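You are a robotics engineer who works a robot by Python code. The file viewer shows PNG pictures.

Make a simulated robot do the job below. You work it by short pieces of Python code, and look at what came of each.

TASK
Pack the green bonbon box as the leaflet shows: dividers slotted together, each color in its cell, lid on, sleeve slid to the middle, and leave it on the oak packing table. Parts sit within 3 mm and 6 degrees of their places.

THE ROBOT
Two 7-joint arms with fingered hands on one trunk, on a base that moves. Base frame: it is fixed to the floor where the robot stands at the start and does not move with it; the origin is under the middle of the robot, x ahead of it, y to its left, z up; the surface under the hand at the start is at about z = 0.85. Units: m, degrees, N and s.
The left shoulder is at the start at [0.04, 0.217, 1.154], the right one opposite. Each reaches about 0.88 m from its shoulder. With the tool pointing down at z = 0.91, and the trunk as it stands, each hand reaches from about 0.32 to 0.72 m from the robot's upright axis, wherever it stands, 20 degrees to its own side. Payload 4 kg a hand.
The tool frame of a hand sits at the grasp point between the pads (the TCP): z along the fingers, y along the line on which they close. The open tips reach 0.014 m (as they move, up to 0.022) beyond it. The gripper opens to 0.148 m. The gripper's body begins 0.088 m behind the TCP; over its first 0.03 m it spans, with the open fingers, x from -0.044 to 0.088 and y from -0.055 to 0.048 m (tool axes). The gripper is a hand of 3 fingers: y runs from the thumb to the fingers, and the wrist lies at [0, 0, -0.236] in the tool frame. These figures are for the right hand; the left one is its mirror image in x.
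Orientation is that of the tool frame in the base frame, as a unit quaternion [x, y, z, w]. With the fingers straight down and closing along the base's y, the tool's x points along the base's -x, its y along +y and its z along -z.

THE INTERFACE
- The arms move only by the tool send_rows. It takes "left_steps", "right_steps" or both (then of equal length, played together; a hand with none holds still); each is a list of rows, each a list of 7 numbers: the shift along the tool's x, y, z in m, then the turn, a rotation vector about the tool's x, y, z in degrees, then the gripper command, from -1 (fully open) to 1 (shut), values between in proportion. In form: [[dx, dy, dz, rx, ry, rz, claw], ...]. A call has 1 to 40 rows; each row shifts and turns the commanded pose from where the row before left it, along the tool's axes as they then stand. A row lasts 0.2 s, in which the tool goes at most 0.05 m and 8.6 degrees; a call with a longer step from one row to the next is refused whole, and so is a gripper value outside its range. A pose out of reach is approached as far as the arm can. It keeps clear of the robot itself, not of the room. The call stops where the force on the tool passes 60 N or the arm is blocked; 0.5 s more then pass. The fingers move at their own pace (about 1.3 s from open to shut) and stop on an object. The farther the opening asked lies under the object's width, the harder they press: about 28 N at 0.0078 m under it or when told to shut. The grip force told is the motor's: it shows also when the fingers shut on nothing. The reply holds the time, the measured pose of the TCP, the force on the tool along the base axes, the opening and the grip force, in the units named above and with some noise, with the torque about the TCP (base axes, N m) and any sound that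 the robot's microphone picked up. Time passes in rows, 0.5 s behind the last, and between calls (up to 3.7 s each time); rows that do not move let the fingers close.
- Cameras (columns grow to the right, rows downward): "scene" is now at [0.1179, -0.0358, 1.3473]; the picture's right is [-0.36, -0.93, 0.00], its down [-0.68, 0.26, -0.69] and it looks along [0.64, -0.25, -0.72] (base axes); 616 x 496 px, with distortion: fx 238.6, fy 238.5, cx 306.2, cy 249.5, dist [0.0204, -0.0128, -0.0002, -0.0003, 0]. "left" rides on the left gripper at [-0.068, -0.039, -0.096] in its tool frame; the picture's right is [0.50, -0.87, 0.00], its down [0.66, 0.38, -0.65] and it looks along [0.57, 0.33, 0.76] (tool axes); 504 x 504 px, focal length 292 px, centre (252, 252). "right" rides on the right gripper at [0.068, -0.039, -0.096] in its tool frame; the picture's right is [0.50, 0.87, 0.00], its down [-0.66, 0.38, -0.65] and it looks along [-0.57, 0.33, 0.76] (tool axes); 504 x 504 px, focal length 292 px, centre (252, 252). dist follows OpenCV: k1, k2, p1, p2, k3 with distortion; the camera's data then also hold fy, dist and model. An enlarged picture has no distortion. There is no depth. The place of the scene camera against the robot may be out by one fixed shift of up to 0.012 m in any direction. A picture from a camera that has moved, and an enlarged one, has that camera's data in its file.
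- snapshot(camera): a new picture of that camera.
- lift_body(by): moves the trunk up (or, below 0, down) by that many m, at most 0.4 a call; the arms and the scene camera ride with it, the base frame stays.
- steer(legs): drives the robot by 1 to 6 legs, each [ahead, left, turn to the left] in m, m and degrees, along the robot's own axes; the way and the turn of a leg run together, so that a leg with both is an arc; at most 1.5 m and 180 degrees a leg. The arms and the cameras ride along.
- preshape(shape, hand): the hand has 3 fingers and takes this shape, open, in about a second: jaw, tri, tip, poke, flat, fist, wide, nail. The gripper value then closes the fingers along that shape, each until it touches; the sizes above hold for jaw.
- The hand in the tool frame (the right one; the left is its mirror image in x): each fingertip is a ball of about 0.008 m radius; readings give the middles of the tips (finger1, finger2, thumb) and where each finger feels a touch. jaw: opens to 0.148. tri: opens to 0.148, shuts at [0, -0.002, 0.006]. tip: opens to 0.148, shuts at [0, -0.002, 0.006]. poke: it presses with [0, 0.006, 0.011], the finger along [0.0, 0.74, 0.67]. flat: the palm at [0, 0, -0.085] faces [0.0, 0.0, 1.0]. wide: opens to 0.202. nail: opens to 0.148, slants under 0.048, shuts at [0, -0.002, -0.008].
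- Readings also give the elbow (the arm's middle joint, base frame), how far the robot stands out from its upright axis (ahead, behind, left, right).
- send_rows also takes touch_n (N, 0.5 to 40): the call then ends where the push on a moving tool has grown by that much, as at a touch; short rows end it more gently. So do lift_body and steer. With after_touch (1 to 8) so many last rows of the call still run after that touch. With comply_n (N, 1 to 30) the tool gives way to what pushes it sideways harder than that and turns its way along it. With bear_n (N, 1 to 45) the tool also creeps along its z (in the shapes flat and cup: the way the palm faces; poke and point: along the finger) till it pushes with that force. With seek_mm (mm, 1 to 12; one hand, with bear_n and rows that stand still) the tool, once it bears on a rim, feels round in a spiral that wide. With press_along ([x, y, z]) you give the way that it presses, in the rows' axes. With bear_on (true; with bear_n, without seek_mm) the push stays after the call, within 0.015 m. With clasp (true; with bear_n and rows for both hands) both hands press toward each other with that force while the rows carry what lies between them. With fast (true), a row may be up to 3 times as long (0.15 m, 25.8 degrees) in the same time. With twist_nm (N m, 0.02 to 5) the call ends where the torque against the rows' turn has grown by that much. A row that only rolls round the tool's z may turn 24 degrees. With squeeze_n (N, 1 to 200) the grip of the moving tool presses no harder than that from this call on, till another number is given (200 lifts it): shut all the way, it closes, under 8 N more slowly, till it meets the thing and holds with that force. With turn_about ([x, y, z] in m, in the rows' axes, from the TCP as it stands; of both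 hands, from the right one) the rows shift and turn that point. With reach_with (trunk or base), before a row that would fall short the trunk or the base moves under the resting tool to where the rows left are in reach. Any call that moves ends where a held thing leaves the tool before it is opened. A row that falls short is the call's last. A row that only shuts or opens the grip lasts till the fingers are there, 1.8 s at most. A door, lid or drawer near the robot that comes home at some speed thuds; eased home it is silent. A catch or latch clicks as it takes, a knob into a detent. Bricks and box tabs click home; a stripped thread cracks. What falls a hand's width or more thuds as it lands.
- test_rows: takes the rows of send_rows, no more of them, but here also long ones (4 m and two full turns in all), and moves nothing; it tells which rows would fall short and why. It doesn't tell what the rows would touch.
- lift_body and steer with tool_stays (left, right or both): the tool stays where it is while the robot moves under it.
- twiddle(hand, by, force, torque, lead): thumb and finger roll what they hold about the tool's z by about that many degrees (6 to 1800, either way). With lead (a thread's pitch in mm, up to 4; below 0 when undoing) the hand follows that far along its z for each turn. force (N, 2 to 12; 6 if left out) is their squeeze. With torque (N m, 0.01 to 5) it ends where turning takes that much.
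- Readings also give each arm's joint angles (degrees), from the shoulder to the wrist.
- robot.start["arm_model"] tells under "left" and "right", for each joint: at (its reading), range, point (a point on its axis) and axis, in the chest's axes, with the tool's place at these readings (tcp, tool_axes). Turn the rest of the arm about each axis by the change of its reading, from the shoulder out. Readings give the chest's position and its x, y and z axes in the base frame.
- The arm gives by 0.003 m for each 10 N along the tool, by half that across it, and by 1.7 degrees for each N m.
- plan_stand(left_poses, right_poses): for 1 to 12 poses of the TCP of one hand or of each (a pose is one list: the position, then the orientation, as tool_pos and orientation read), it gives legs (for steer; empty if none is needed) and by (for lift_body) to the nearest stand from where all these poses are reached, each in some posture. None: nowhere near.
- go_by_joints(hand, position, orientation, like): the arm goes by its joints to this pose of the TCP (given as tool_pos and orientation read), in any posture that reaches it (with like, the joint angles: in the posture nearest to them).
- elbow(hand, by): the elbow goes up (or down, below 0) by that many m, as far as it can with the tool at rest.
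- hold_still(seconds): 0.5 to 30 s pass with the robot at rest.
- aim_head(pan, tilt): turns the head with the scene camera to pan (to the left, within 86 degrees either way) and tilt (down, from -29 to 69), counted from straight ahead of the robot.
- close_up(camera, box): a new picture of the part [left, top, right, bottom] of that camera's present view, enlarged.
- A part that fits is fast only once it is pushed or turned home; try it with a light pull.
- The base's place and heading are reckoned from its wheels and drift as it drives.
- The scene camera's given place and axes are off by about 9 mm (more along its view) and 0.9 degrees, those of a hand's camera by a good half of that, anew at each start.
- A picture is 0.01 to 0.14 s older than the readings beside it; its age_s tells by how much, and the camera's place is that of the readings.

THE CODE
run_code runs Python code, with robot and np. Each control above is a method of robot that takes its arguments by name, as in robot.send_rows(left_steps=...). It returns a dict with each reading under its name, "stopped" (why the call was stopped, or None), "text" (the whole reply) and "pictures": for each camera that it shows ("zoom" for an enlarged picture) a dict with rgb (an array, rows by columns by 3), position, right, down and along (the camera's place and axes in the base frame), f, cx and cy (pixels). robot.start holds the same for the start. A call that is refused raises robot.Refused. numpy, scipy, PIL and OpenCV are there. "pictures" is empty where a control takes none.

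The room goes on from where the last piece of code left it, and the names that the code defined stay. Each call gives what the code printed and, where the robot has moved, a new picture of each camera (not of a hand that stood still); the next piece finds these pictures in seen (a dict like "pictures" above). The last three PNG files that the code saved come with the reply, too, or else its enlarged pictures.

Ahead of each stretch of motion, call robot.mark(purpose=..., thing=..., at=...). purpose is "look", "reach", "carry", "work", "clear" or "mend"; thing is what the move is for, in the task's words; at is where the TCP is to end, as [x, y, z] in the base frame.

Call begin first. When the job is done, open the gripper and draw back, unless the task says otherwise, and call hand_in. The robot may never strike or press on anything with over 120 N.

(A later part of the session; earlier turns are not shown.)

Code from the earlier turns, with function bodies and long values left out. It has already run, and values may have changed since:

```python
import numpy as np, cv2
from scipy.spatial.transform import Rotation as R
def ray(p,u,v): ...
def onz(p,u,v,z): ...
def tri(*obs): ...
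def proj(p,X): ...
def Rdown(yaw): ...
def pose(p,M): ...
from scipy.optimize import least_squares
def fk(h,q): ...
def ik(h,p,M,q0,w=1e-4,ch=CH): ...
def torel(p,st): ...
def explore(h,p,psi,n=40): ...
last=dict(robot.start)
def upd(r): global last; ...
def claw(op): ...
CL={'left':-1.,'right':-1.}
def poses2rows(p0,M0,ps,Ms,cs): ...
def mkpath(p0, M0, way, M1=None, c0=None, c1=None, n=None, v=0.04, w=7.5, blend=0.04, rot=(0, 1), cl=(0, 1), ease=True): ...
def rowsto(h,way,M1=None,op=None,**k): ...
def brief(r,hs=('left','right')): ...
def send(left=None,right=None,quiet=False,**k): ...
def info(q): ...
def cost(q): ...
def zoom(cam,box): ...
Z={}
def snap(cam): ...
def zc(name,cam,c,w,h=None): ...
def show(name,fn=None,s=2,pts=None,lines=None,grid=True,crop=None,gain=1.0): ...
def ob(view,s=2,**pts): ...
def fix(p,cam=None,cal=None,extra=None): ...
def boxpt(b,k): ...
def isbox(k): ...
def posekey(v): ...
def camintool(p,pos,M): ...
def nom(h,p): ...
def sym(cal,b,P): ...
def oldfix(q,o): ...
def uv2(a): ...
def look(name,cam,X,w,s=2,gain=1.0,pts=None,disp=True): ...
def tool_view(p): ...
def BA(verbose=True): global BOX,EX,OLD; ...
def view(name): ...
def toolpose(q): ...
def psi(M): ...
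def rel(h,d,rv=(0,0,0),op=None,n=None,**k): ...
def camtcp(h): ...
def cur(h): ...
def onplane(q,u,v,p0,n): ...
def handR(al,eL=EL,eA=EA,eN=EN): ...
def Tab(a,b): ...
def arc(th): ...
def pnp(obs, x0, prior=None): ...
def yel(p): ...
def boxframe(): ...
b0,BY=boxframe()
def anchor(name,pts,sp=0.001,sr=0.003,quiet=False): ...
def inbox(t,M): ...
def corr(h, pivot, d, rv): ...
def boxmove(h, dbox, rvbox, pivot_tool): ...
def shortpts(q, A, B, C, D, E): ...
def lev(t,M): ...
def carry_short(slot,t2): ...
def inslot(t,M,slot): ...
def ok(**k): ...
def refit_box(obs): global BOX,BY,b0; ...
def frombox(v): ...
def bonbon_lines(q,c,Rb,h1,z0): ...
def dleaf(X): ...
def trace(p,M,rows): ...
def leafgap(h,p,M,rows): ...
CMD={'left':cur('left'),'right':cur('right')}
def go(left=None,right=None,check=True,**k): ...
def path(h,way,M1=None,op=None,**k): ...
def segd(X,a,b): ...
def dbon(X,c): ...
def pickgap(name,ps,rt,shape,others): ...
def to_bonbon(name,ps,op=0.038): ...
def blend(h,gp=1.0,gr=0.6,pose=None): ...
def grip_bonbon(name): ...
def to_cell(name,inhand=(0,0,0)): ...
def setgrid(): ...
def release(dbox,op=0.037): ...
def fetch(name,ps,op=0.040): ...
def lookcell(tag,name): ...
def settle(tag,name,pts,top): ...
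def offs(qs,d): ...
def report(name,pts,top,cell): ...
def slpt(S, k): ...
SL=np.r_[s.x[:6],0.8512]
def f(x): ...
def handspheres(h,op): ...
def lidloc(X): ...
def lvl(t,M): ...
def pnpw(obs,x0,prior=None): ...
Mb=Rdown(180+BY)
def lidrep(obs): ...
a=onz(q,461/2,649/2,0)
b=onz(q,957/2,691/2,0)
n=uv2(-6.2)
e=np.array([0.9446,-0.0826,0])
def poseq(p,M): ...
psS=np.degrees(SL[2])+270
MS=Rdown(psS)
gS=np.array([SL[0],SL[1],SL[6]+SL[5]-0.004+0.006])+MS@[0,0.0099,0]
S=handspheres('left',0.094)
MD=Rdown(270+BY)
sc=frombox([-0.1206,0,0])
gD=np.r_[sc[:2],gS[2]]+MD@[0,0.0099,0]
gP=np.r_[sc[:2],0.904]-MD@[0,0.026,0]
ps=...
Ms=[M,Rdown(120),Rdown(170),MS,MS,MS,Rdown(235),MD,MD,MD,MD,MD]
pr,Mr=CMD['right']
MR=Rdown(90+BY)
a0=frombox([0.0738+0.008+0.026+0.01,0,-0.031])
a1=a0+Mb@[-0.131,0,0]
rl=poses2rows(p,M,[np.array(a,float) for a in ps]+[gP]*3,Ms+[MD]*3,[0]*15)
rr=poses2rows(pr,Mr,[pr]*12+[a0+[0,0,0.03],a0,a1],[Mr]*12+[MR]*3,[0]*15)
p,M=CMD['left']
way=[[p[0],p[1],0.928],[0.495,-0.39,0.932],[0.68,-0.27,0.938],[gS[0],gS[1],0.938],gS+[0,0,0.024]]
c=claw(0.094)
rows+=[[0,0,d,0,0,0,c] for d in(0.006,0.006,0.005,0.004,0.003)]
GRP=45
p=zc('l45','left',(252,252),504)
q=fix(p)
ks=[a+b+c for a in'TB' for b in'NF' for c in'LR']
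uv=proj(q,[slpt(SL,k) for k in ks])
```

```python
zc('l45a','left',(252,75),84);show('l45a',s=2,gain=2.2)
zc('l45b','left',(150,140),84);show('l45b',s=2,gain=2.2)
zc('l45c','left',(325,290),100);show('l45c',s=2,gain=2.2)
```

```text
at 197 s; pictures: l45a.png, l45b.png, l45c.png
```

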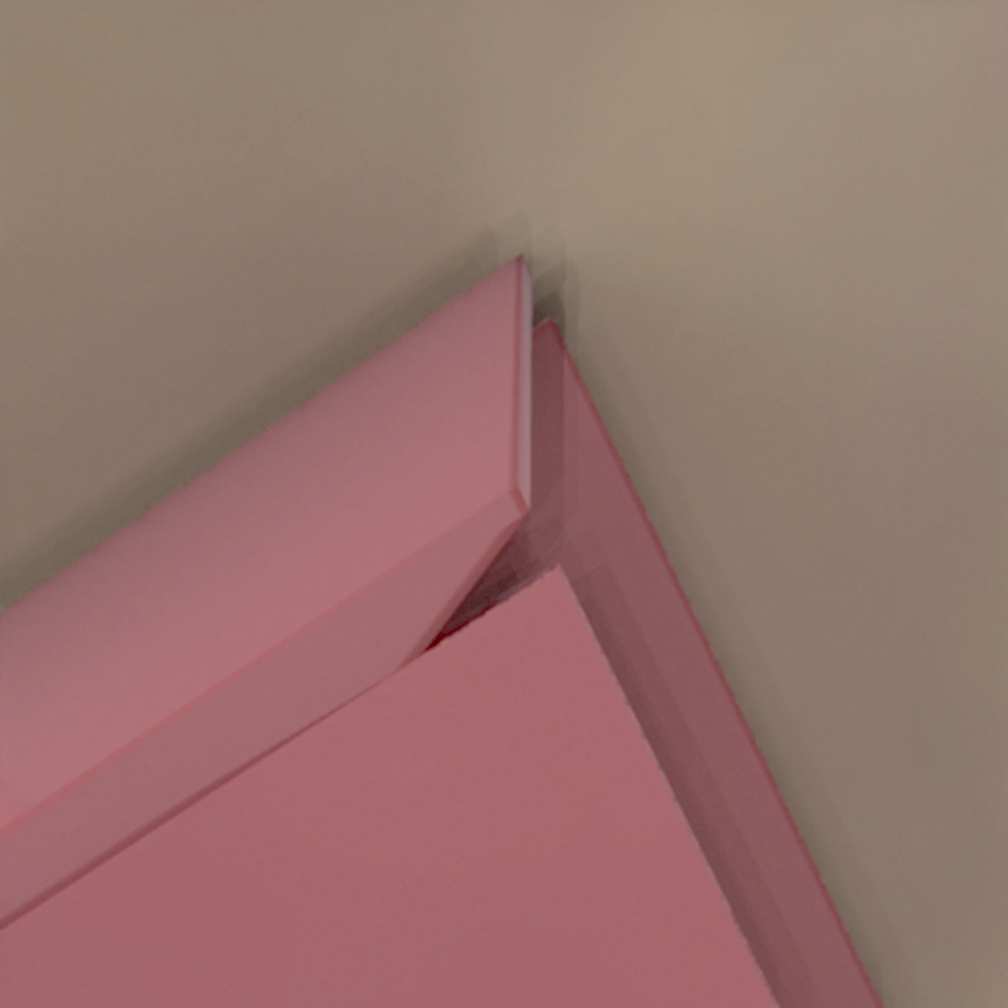

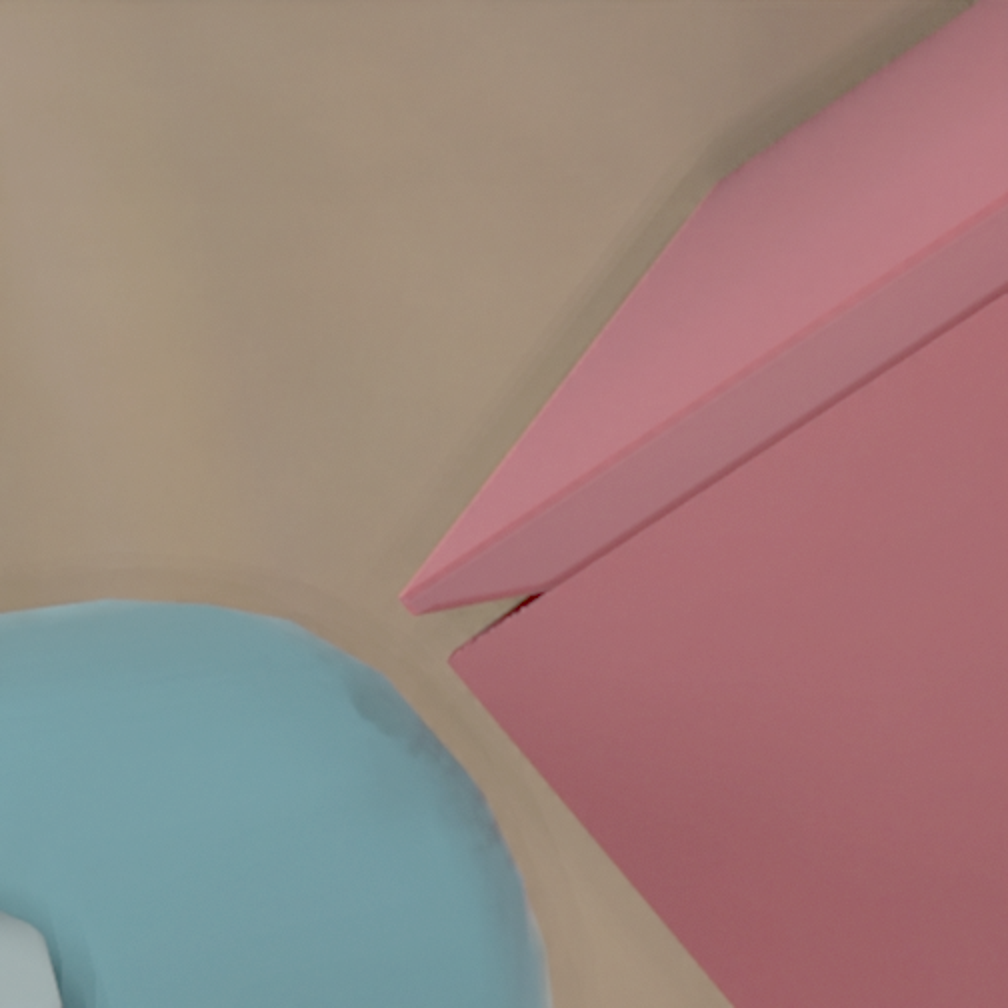

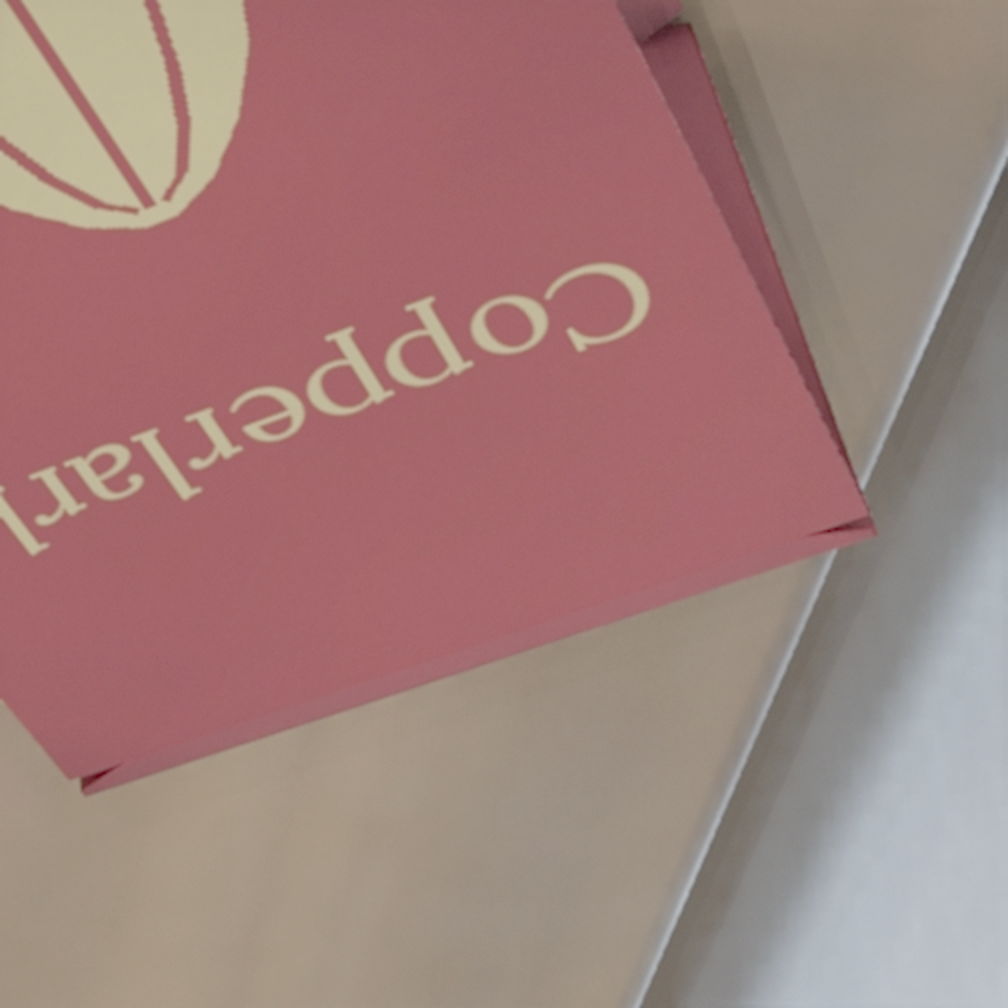

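```python
def fing(q,pose,ang,pts):
    p,M=pose;er=uv2(ang);n=np.array([-er[1],er[0],0]);nw=M@n;side=np.sign((q['position']-p)@nw);out={}
    for nm,(uv,o) in pts.items():
        t=M.T@(onplane(q,uv[0],uv[1],p+nw*side*o,nw)-p);out[nm]=(round(t@er*1000,1),round(t[2]*1000,1))
    return out
# hand camera, in the tool frame (exact)
I=(np.zeros(3),np.eye(3))
for nm,L_,R_ in (('l40',dict(dip=((62,311),0.0075)),dict(dip=((963,317),0.0075))),('l41',dict(dip=((106,324),0.0075),pip=((-2,481),0.009)),dict(dip=((900,343),0.0075))),('l43',dict(dip=((100,329),0.0075),pip=((-7,485),0.009)),dict(dip=((893,346),0.0075))),('l45',dict(dip=((168,346),0.0075),pip=((18,481),0.009)),dict(dip=((824,376),0.0075))),('l38',dict(dip=((317,413),0.0075),pip=((98,478),0.009)),dict(dip=((722,413),0.0075),pip=((940,482),0.009)))):
    qt=tool_view(Z[nm]);print(nm,'finger',fing(qt,I,150,L_),'thumb',fing(qt,I,270,R_))
zc('s45f','scene',(262,178),40);show('s45f',s=2,gain=1.5)
zc('l45f','left',(410,185),130);show('l45f',s=2,gain=1.5)
```

```text
l40 finger {'dip': (np.float64(77.8), np.float64(-17.0))} thumb {'dip': (np.float64(77.1), np.float64(-16.4))}
l41 finger {'dip': (np.float64(72.8), np.float64(-15.6)), 'pip': (np.float64(66.8), np.float64(-49.8))} thumb {'dip': (np.float64(69.1), np.float64(-16.3))}
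l43 finger {'dip': (np.float64(72.8), np.float64(-17.3)), 'pip': (np.float64(66.8), np.float64(-50.5))} thumb {'dip': (np.float64(68.1), np.float64(-16.3))}
l45 finger {'dip': (np.float64(64.8), np.float64(-14.3)), 'pip': (np.float64(65.4), np.float64(-48.9))} thumb {'dip': (np.float64(58.4), np.float64(-16.4))}
l38 finger {'dip': (np.float64(41.5), np.float64(-14.3)), 'pip': (np.float64(59.8), np.float64(-44.8))} thumb {'dip': (np.float64(43.3), np.float64(-14.9)), 'pip': (np.float64(60.2), np.float64(-44.7))}
at 197 s; pictures: s45f.png, l45f.png
```

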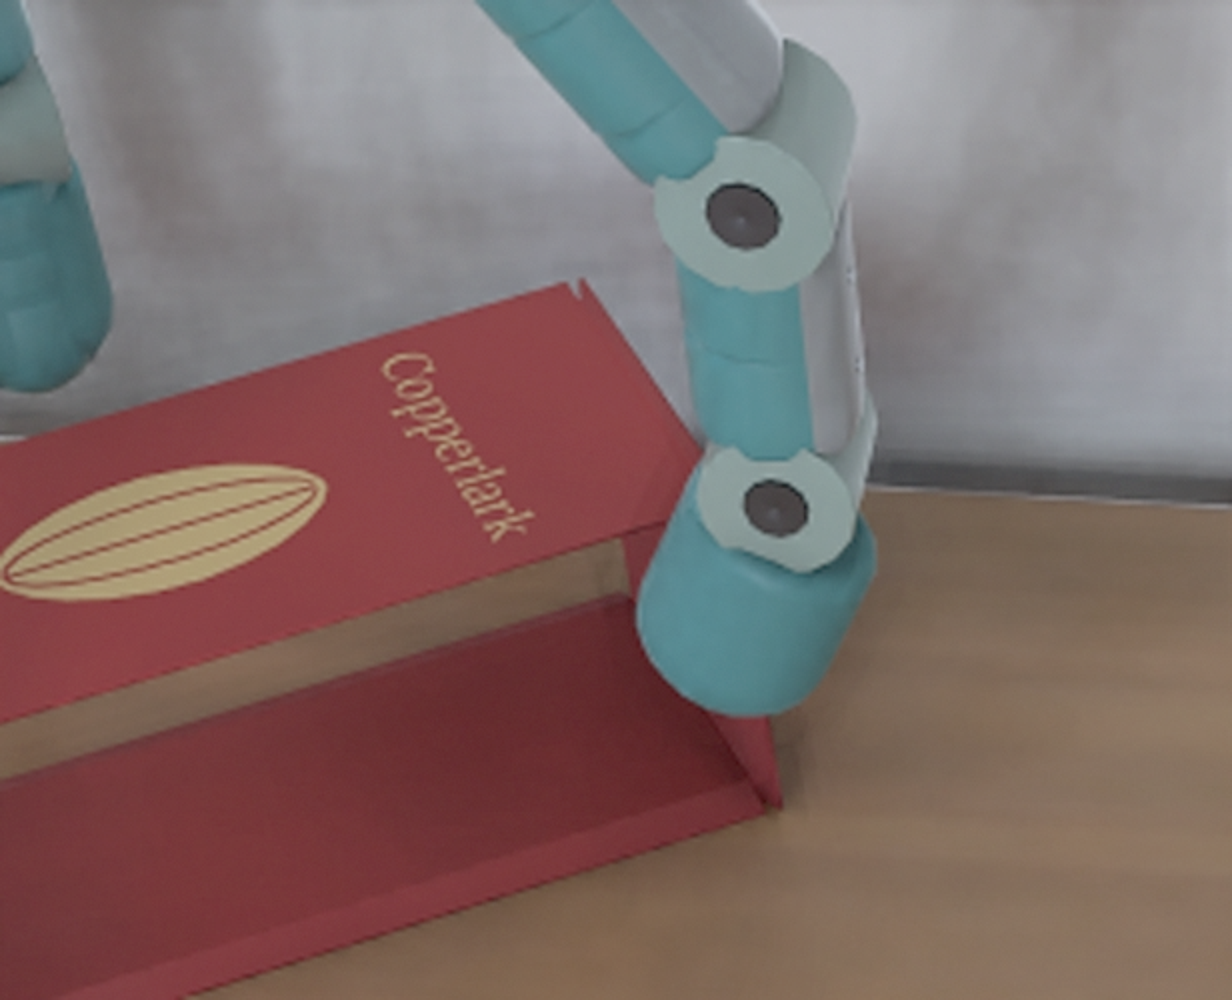

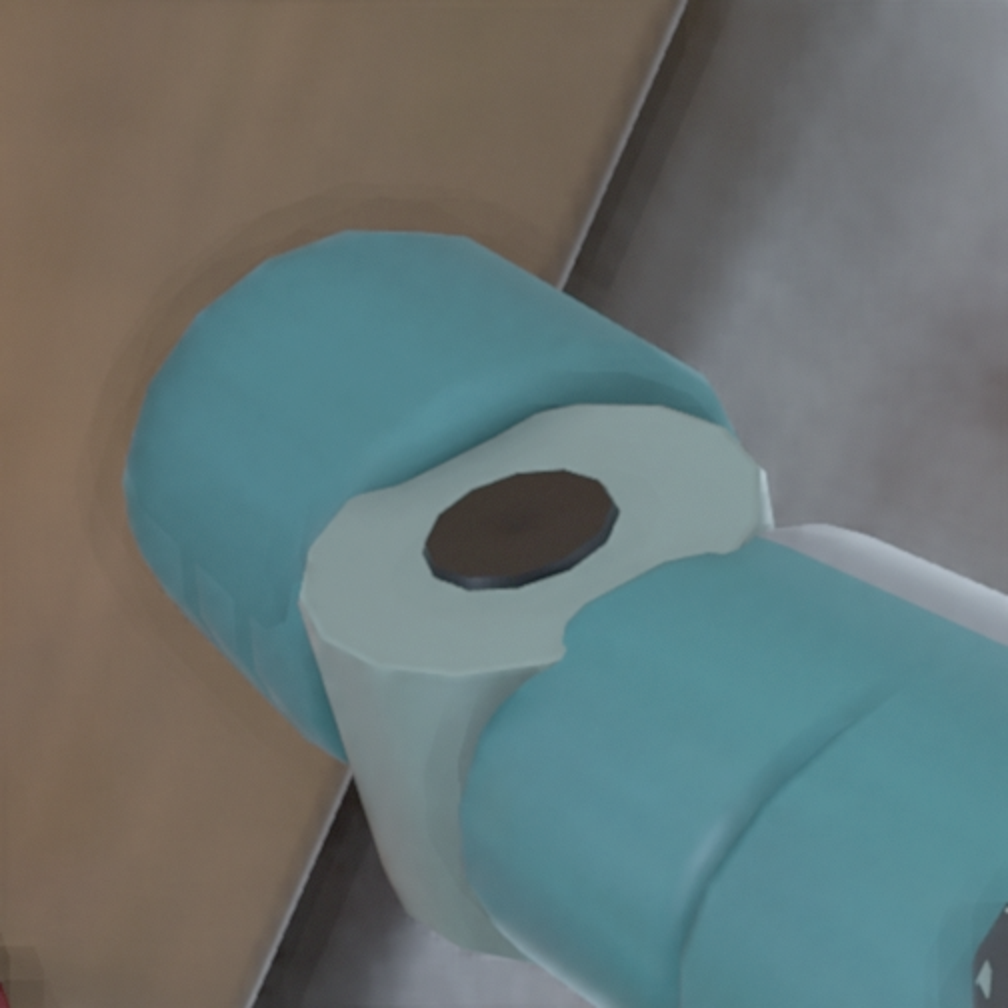

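```python
def smod(k,W,L,H): return np.array([W/2*(1 if k[2]=='R' else -1),L/2*(1 if k[1]=='N' else -1),0 if k[0]=='T' else H])
o45=[('l45a','TFL',(510,490)),('l45a','BFL',(519,256)),('l45b','TNL',(400,598)),('l45b','BNL',(722,180)),('l45c','TNR',(84,795)),('l45c','TFR',(877,534))]
def f(x):
    M=R.from_rotvec(x[3:6]).as_matrix();r=[]
    for nm,k,uv in o45:
        q=tool_view(Z[nm]);r+=list((proj(q,x[:3]+M@smod(k,*x[6:9]))[0]-np.array(uv)/2)/2.0)
    return np.r_[r,x[3:5]/0.004,(x[6]-0.1095)/0.0004,(x[7]-0.0435)/0.0006,(x[8]-0.0401)/0.0008]
s3=least_squares(f,np.r_[0,-0.01,0.002,0,0,0,0.1095,0.0435,0.04],x_scale=0.001);print(s3.x[:3],np.degrees(s3.x[3:6]),s3.x[6:],s3.fun.round(1))
```

```text
[-0.0001 -0.0082  0.0013] [ 0.0078  0.1166 -0.1968] [0.1095 0.0435 0.0402] [ 0.1  0.1  0.1 -0.3  0.1  0.1 -0.1  0.1  0.3  0.  -0.4 -0.   0.   0.5 -0.   0.   0.1]
at 197 s; pictures: none, as the robot has not moved
```

```python
robot.mark(purpose='reach',thing='sleeve',at=list(map(float,gS)))
rows=[[0,0.0006,0,0,0,0,claw(0.080)],[0,0.0006,0,0,0,0,claw(0.068)],[0,0,0,0,0,0,claw(0.051)],[0,0,0,0,0,0,claw(0.051)]]
r=go(left=rows,squeeze_n=4)
GRP=46
snap('left');p=zc('l46','left',(252,252),504);p['grp']=GRP;p['tool']=cur('left');show('l46',s=2,gain=1.5)
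look('s46s','scene',np.array([0.86,-0.21,0.89]),70,gain=1.6)
```

```text
t 199.8 stopped None
left [0.8535, -0.215, 0.8908] psi -153.76 z [ 0.0017 -0.0011 -1.    ] F [0.2, 0.6, 0.0] M [-0.03, 0.01, 0.03] op 0.0526 gf 0.2 q [91.0, 37.2, -99.1, 51.3, -115.2, 100.6, 27.0] el [0.5965, -0.0945, 1.1542]
  | left joints allow a turn about the tool's z of: [200.0, -150.0]
   left cmd [ 0.8501 -0.215   0.8933] is-cmd mm [ 1.8 -1.  -2.5] [0.07 0.   0.43] tips [[-0.0288, 0.0167, -0.0049], [0.0298, 0.0167, -0.0044], [0.0004, -0.0344, -0.0045]]
at 200 s; pictures: scene, left, l46.png, s46s.png
```

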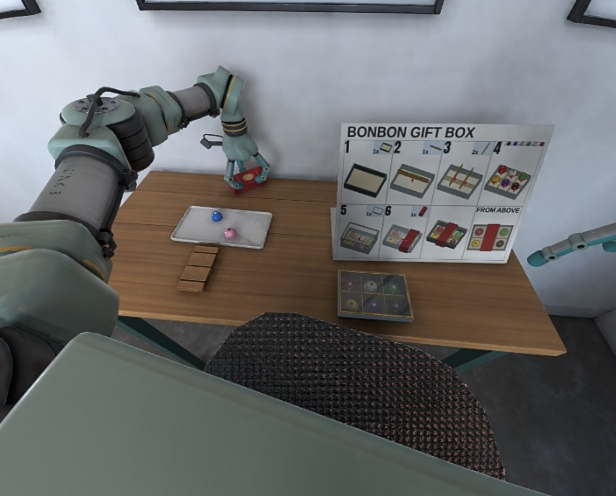

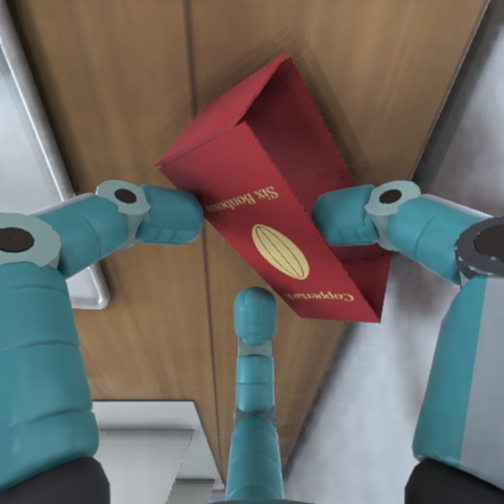

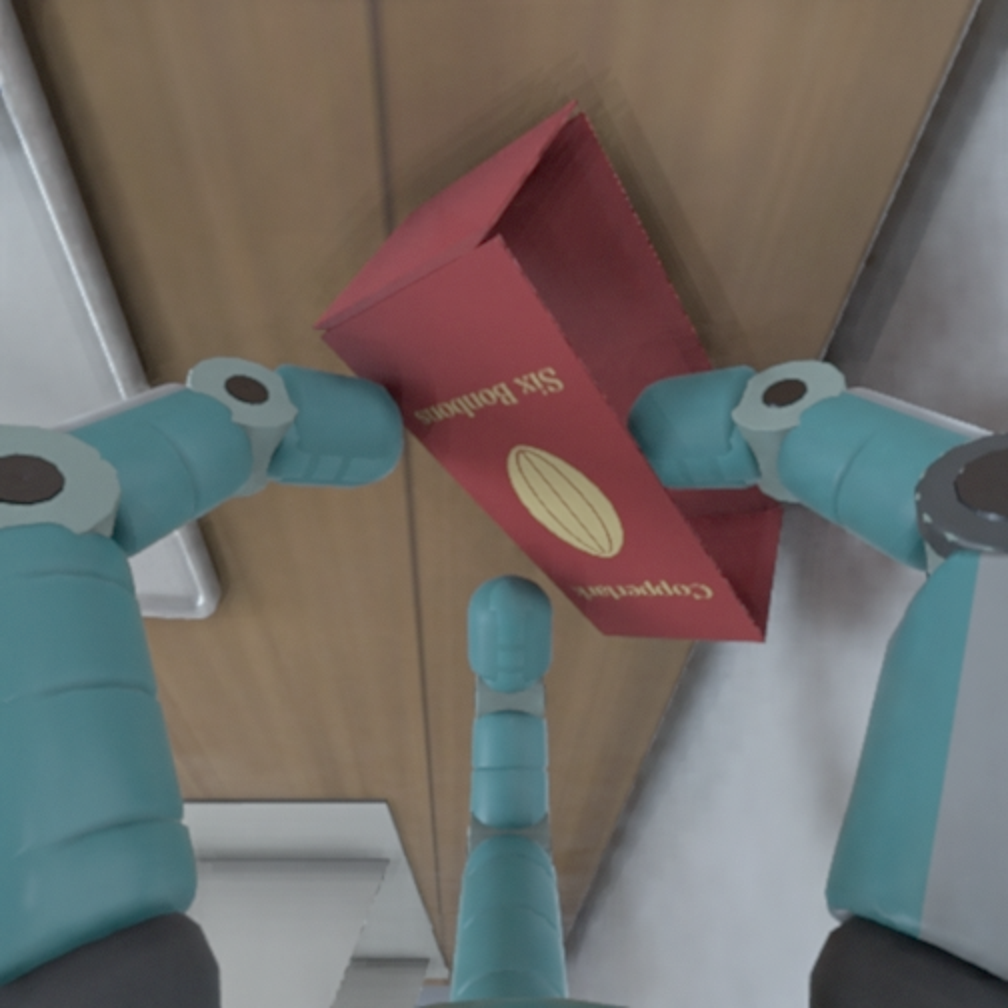

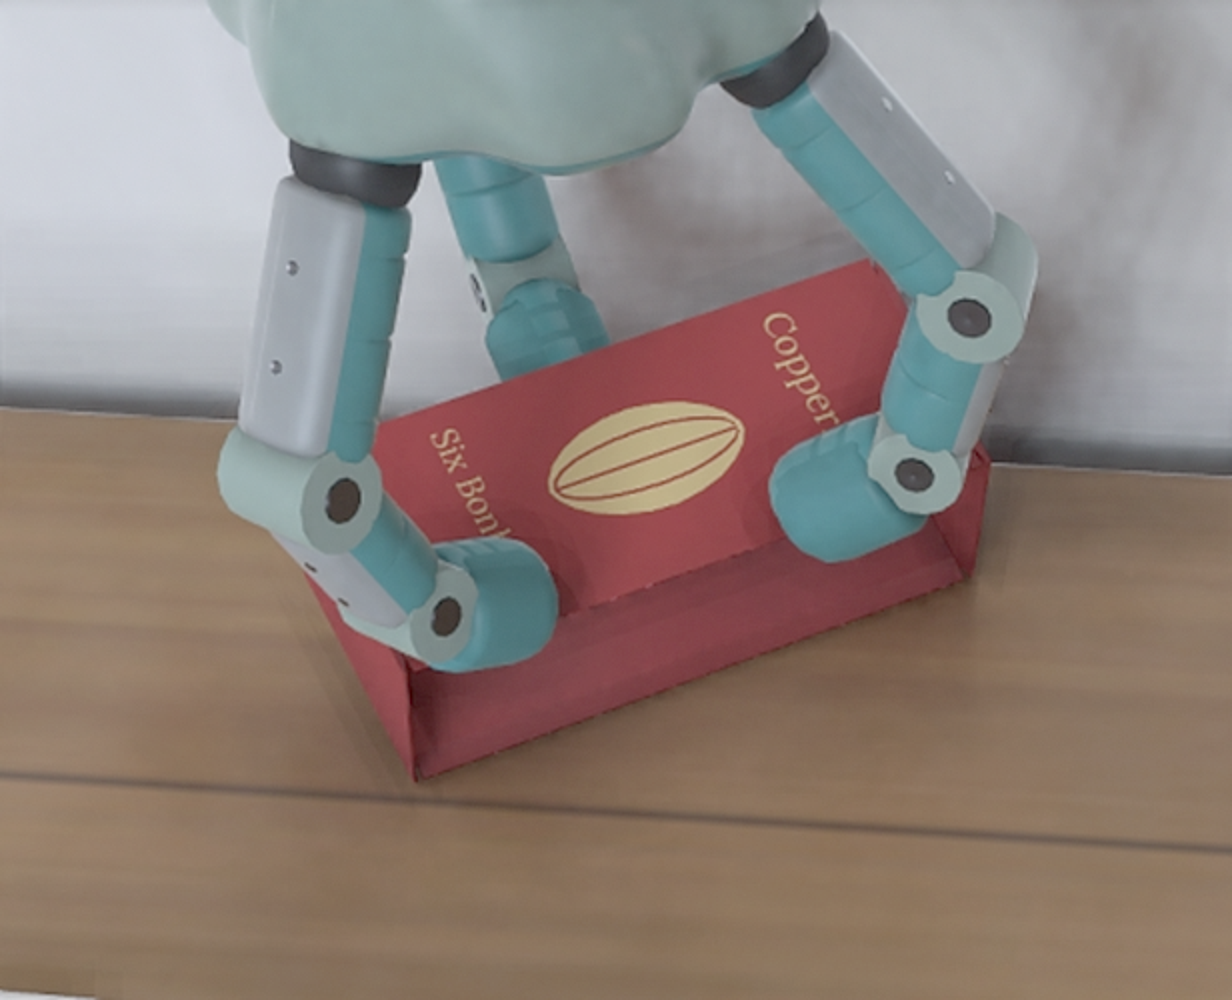

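```python
robot.mark(purpose='mend',thing='sleeve',at=list(map(float,CMD['left'][0])))
rows=[[0,0,0.001,0,0,0,claw(o)] for o in (0.057,0.061,0.065,0.069,0.074,0.080)]
r=go(left=rows)
r=robot.preshape(shape='jaw',hand='left');CL['left']=-1;upd(r);print(r['left_fingertips'],r['left_wrist_force'],r['stopped'])
GRP=47
snap('left');p=zc('l47','left',(252,252),504);p['grp']=GRP;p['tool']=cur('left');show('l47',s=2,gain=1.5)
look('s47s','scene',np.array([0.86,-0.21,0.89]),70,gain=1.6)
```

```text
t 201.6 stopped None
left [0.8536, -0.2166, 0.8861] psi -153.76 z [ 0.0017 -0.0011 -1.    ] F [0.2, -0.5, 0.3] M [0.01, 0.01, 0.02] op 0.0795 gf 0.0 q [90.5, 37.2, -99.0, 51.2, -115.1, 100.0, 27.2] el [0.5995, -0.0923, 1.1548]
  | left joints allow a turn about the tool's z of: [200.0, -150.0]
   left cmd [ 0.8501 -0.215   0.8873] is-cmd mm [ 1.2 -0.4 -1.5] [0.09 0.02 0.41] tips [[-0.0413, 0.0233, 0.0059], [0.0417, 0.024, 0.0051], [0.0001, -0.048, 0.006]]
[[-0.0699, 0.0412, 0.0056], [0.07, 0.0411, 0.0066], [0.0004, -0.08, 0.0061]] [-0.7, 0.0, 0.3] None
at 202 s; pictures: scene, left, l47.png, s47s.png
```

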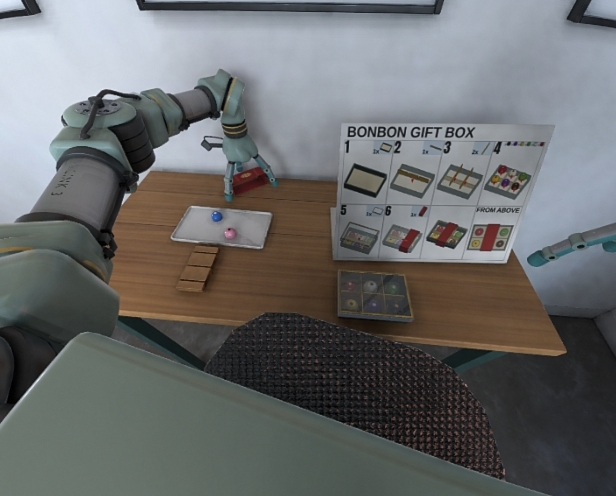

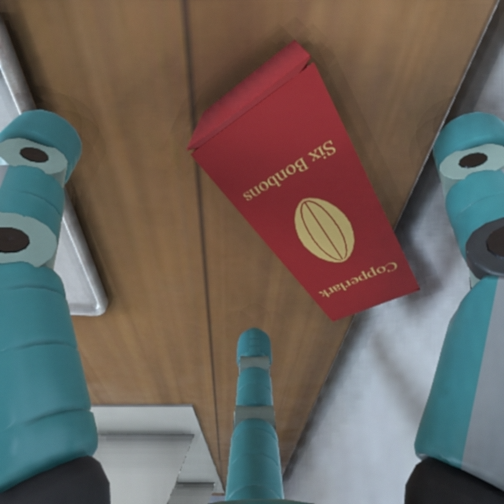

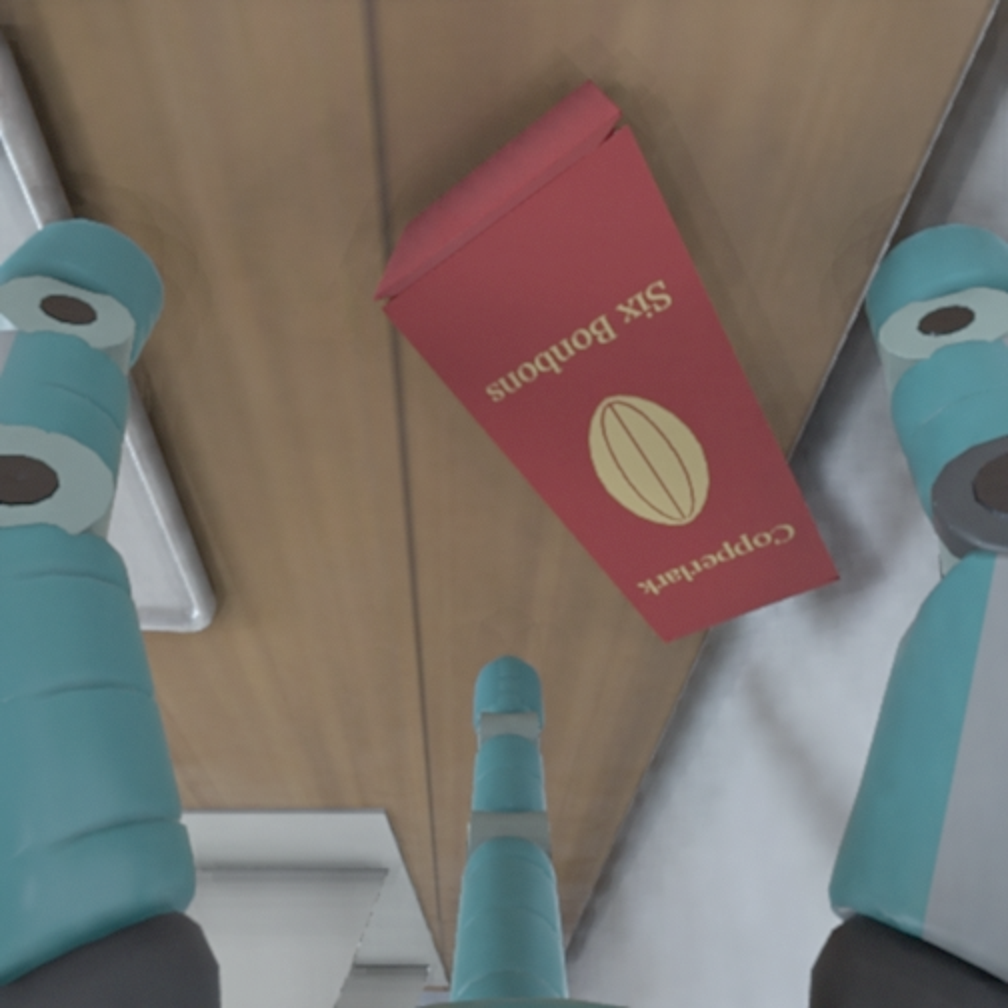

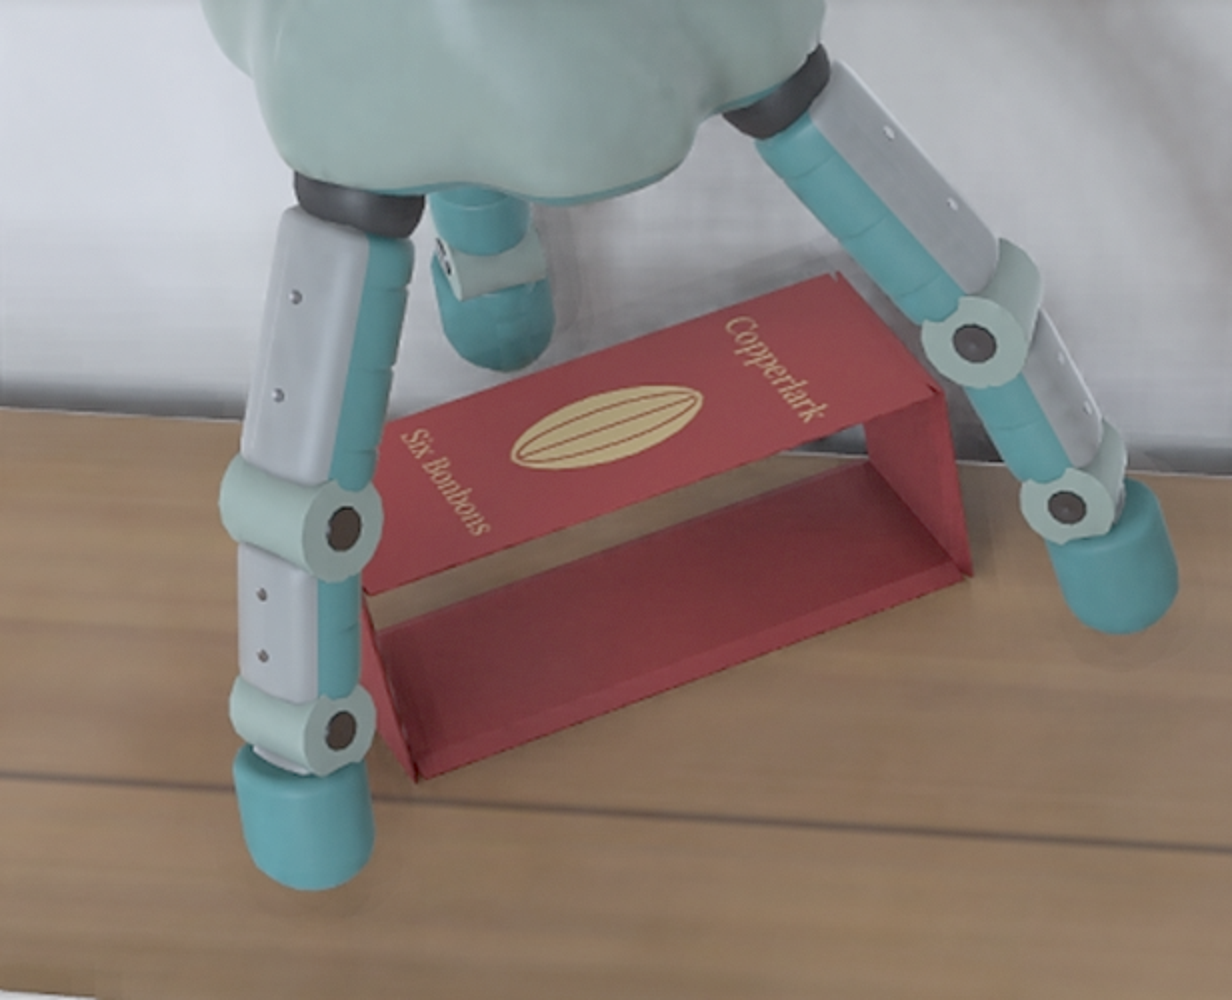

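```python
SD=(0.1095,0.0435,0.0402)
def slfit(nm,pts,x0=(0,-0.01,0.0),level=True):
    q=tool_view(Z[nm]);t,Mh,res,sd=pnpw([(q,smod(k,*SD),uv) for k,uv in pts.items()],(np.array(x0),np.eye(3)),lvl if level else None)
    print('in hand',t.round(4),R.from_matrix(Mh).as_rotvec(degrees=True).round(2),res);return t,Mh
tS,MhS=slfit('l47',dict(TFL=(619,113),BFL=(590,81),TNL=(375,297),TNR=(668,642),TFR=(840,577)))
p,M=CMD['left'];yaw=R.from_matrix(MhS).as_rotvec()[2];M1=M@R.from_rotvec([0,0,yaw]).as_matrix()
g1=p+M@tS+M1@[0,0.0095,-0.0005];print(g1,psi(M1),np.linalg.norm(g1[:2]-[0.245,-0.185]))
for op in (0.148,0.1,0.06):
    S=handspheres('left',op);print(op,(((g1+S[:,:3]@M1.T)-e)@n+S[:,3]).round(3))
q=fix(Z['l47']);print('edge',[((onz(q,u/2,v/2,0.8508)-e)@n).round(4) for u,v in((995,0),(880,265),(690,670),(570,950))])
```

```text
in hand [ 0.0047 -0.0285 -0.0046] [ 0.01  0.07 -5.02] [ 0.4 -0.2 -0.6 -0.4  0.3  0.8 -0.8 -0.5  0.3  0.1  0.4 -0.1]
[ 0.8697 -0.2114  0.8924] -148.35418148656308 0.6252273985107972
0.148 [-0.039 -0.038 -0.038 -0.127 -0.126 -0.106  0.014  0.015  0.004 -0.001 -0.045 -0.021 -0.001]
0.1 [-0.043 -0.042 -0.038 -0.104 -0.103 -0.106 -0.005 -0.004  0.004 -0.001 -0.045 -0.021 -0.001]
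0.06 [-0.045 -0.043 -0.038 -0.086 -0.091 -0.108 -0.021 -0.014  0.006 -0.001 -0.045 -0.021 -0.001]
edge [np.float64(-0.0005), np.float64(0.0004), np.float64(-0.0018), np.float64(0.0019)]
at 202 s; pictures: none, as the robot has not moved
```

```python
robot.mark(purpose='mend',thing='sleeve',at=list(map(float,g1)))
rows=path('left',[g1],M1,op=0.094,n=5,cl=(0,1))
rows+=[[0,0,0,0,0,0,claw(0.090)]]
r=go(left=rows,touch_n=5)
GRP=48
snap('left');p=zc('l48','left',(252,252),504);p['grp']=GRP;p['tool']=cur('left');show('l48',s=2,gain=1.5)
```

```text
t 204.9 stopped None
left [0.8742, -0.2127, 0.8912] psi -148.57 z [ 0. -0. -1.] F [0.3, -0.1, 0.3] M [0.0, -0.02, 0.0] op 0.0904 gf 0.1 q [90.2, 31.8, -99.4, 37.4, -114.0, 101.6, 23.4] el [0.6063, -0.1262, 1.1531]
  | left joints allow a turn about the tool's z of: [190.0, -150.0]
   left cmd [ 0.8697 -0.2114  0.8924] is-cmd mm [ 4.2 -1.4 -3.2] [-0.09 -0.06  0.18] tips [[-0.0463, 0.0258, 0.0057], [0.0464, 0.0263, 0.0058], [0.0003, -0.0534, 0.0061]]
at 205 s; pictures: scene, left, l48.png
```

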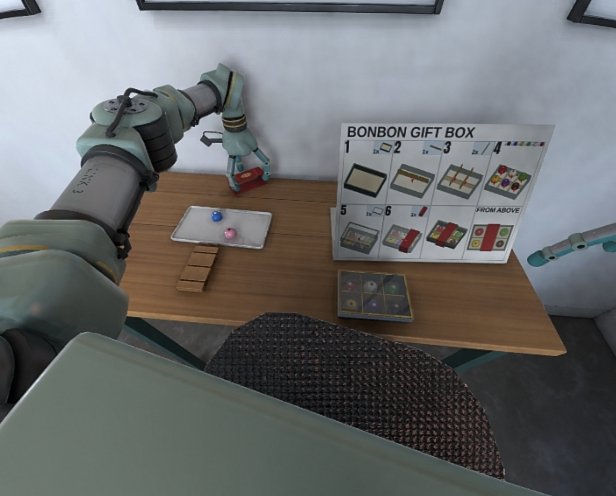

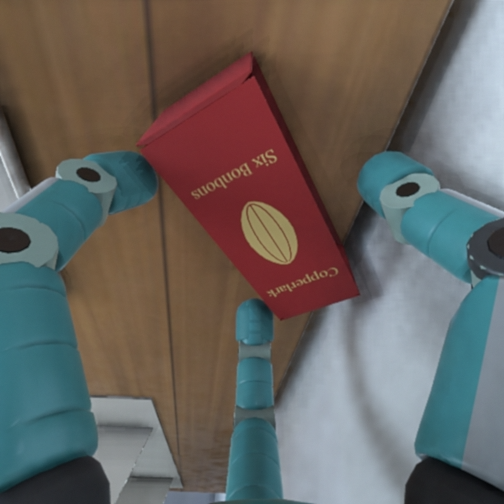

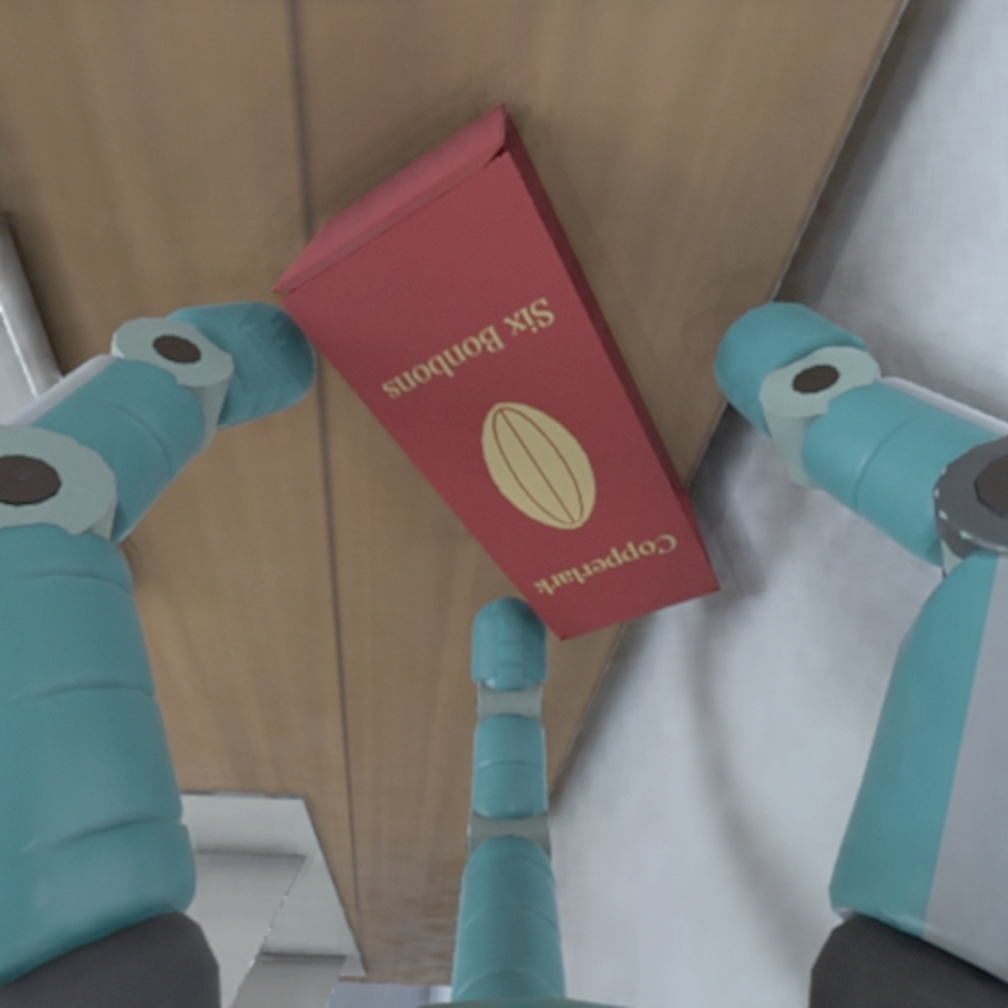

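```python
tS,MhS=slfit('l48',dict(TFL=(503,143),BFL=(502,103),TNL=(274,291),TNR=(562,641),TFR=(719,589)))
dy=float(np.clip(tS[1]+0.0095+0.0005,0,0.004));print(dy)
rows=[[0,dy/2,0,0,0,0,claw(0.084)],[0,dy/2,0,0,0,0,claw(0.076)],[0,0,0,0,0,0,claw(0.068)],[0,0,0,0,0,0,claw(0.050)],[0,0,0,0,0,0,claw(0.050)]]
robot.mark(purpose='reach',thing='sleeve',at=list(map(float,g1)))
r=go(left=rows,squeeze_n=4)
GRP=49
snap('left');p=zc('l49','left',(252,252),504);p['grp']=GRP;p['tool']=cur('left');show('l49',s=2,gain=1.5)
look('s49s','scene',np.array([0.875,-0.21,0.89]),70,gain=1.6)
```

```text
in hand [-0.0013 -0.0077 -0.0002] [-0.04 -0.02  0.43] [-0.6 -0.3  0.9  0.3 -0.1  0.3 -0.4 -0.4  0.3  0.1 -0.1  0.2]
0.002270363290918225
t 207.5 stopped None
left [0.8725, -0.2142, 0.8915] psi -148.57 z [ 0. -0. -1.] F [-0.7, -0.3, -0.9] M [-0.02, -0.01, -0.01] op 0.0475 gf 2.1 q [90.3, 32.5, -99.3, 39.4, -114.2, 101.5, 24.7] el [0.6029, -0.1217, 1.1548]
  | left_touch: [[-0.0391, 0.0151, -0.012], [0.0392, 0.0149, -0.0123], [0.0003, -0.0265, -0.0001]]
  | left joints allow a turn about the tool's z of: [190.0, -150.0]
   left cmd [ 0.8677 -0.2126  0.8924] is-cmd mm [ 3.  -1.2 -0.9] [ 0.04 -0.04  0.2 ] tips [[-0.0253, 0.0148, 0.0049], [0.0257, 0.0146, 0.005], [0.0002, -0.0309, 0.0065]]
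at 208 s; pictures: scene, left, l49.png, s49s.png
```

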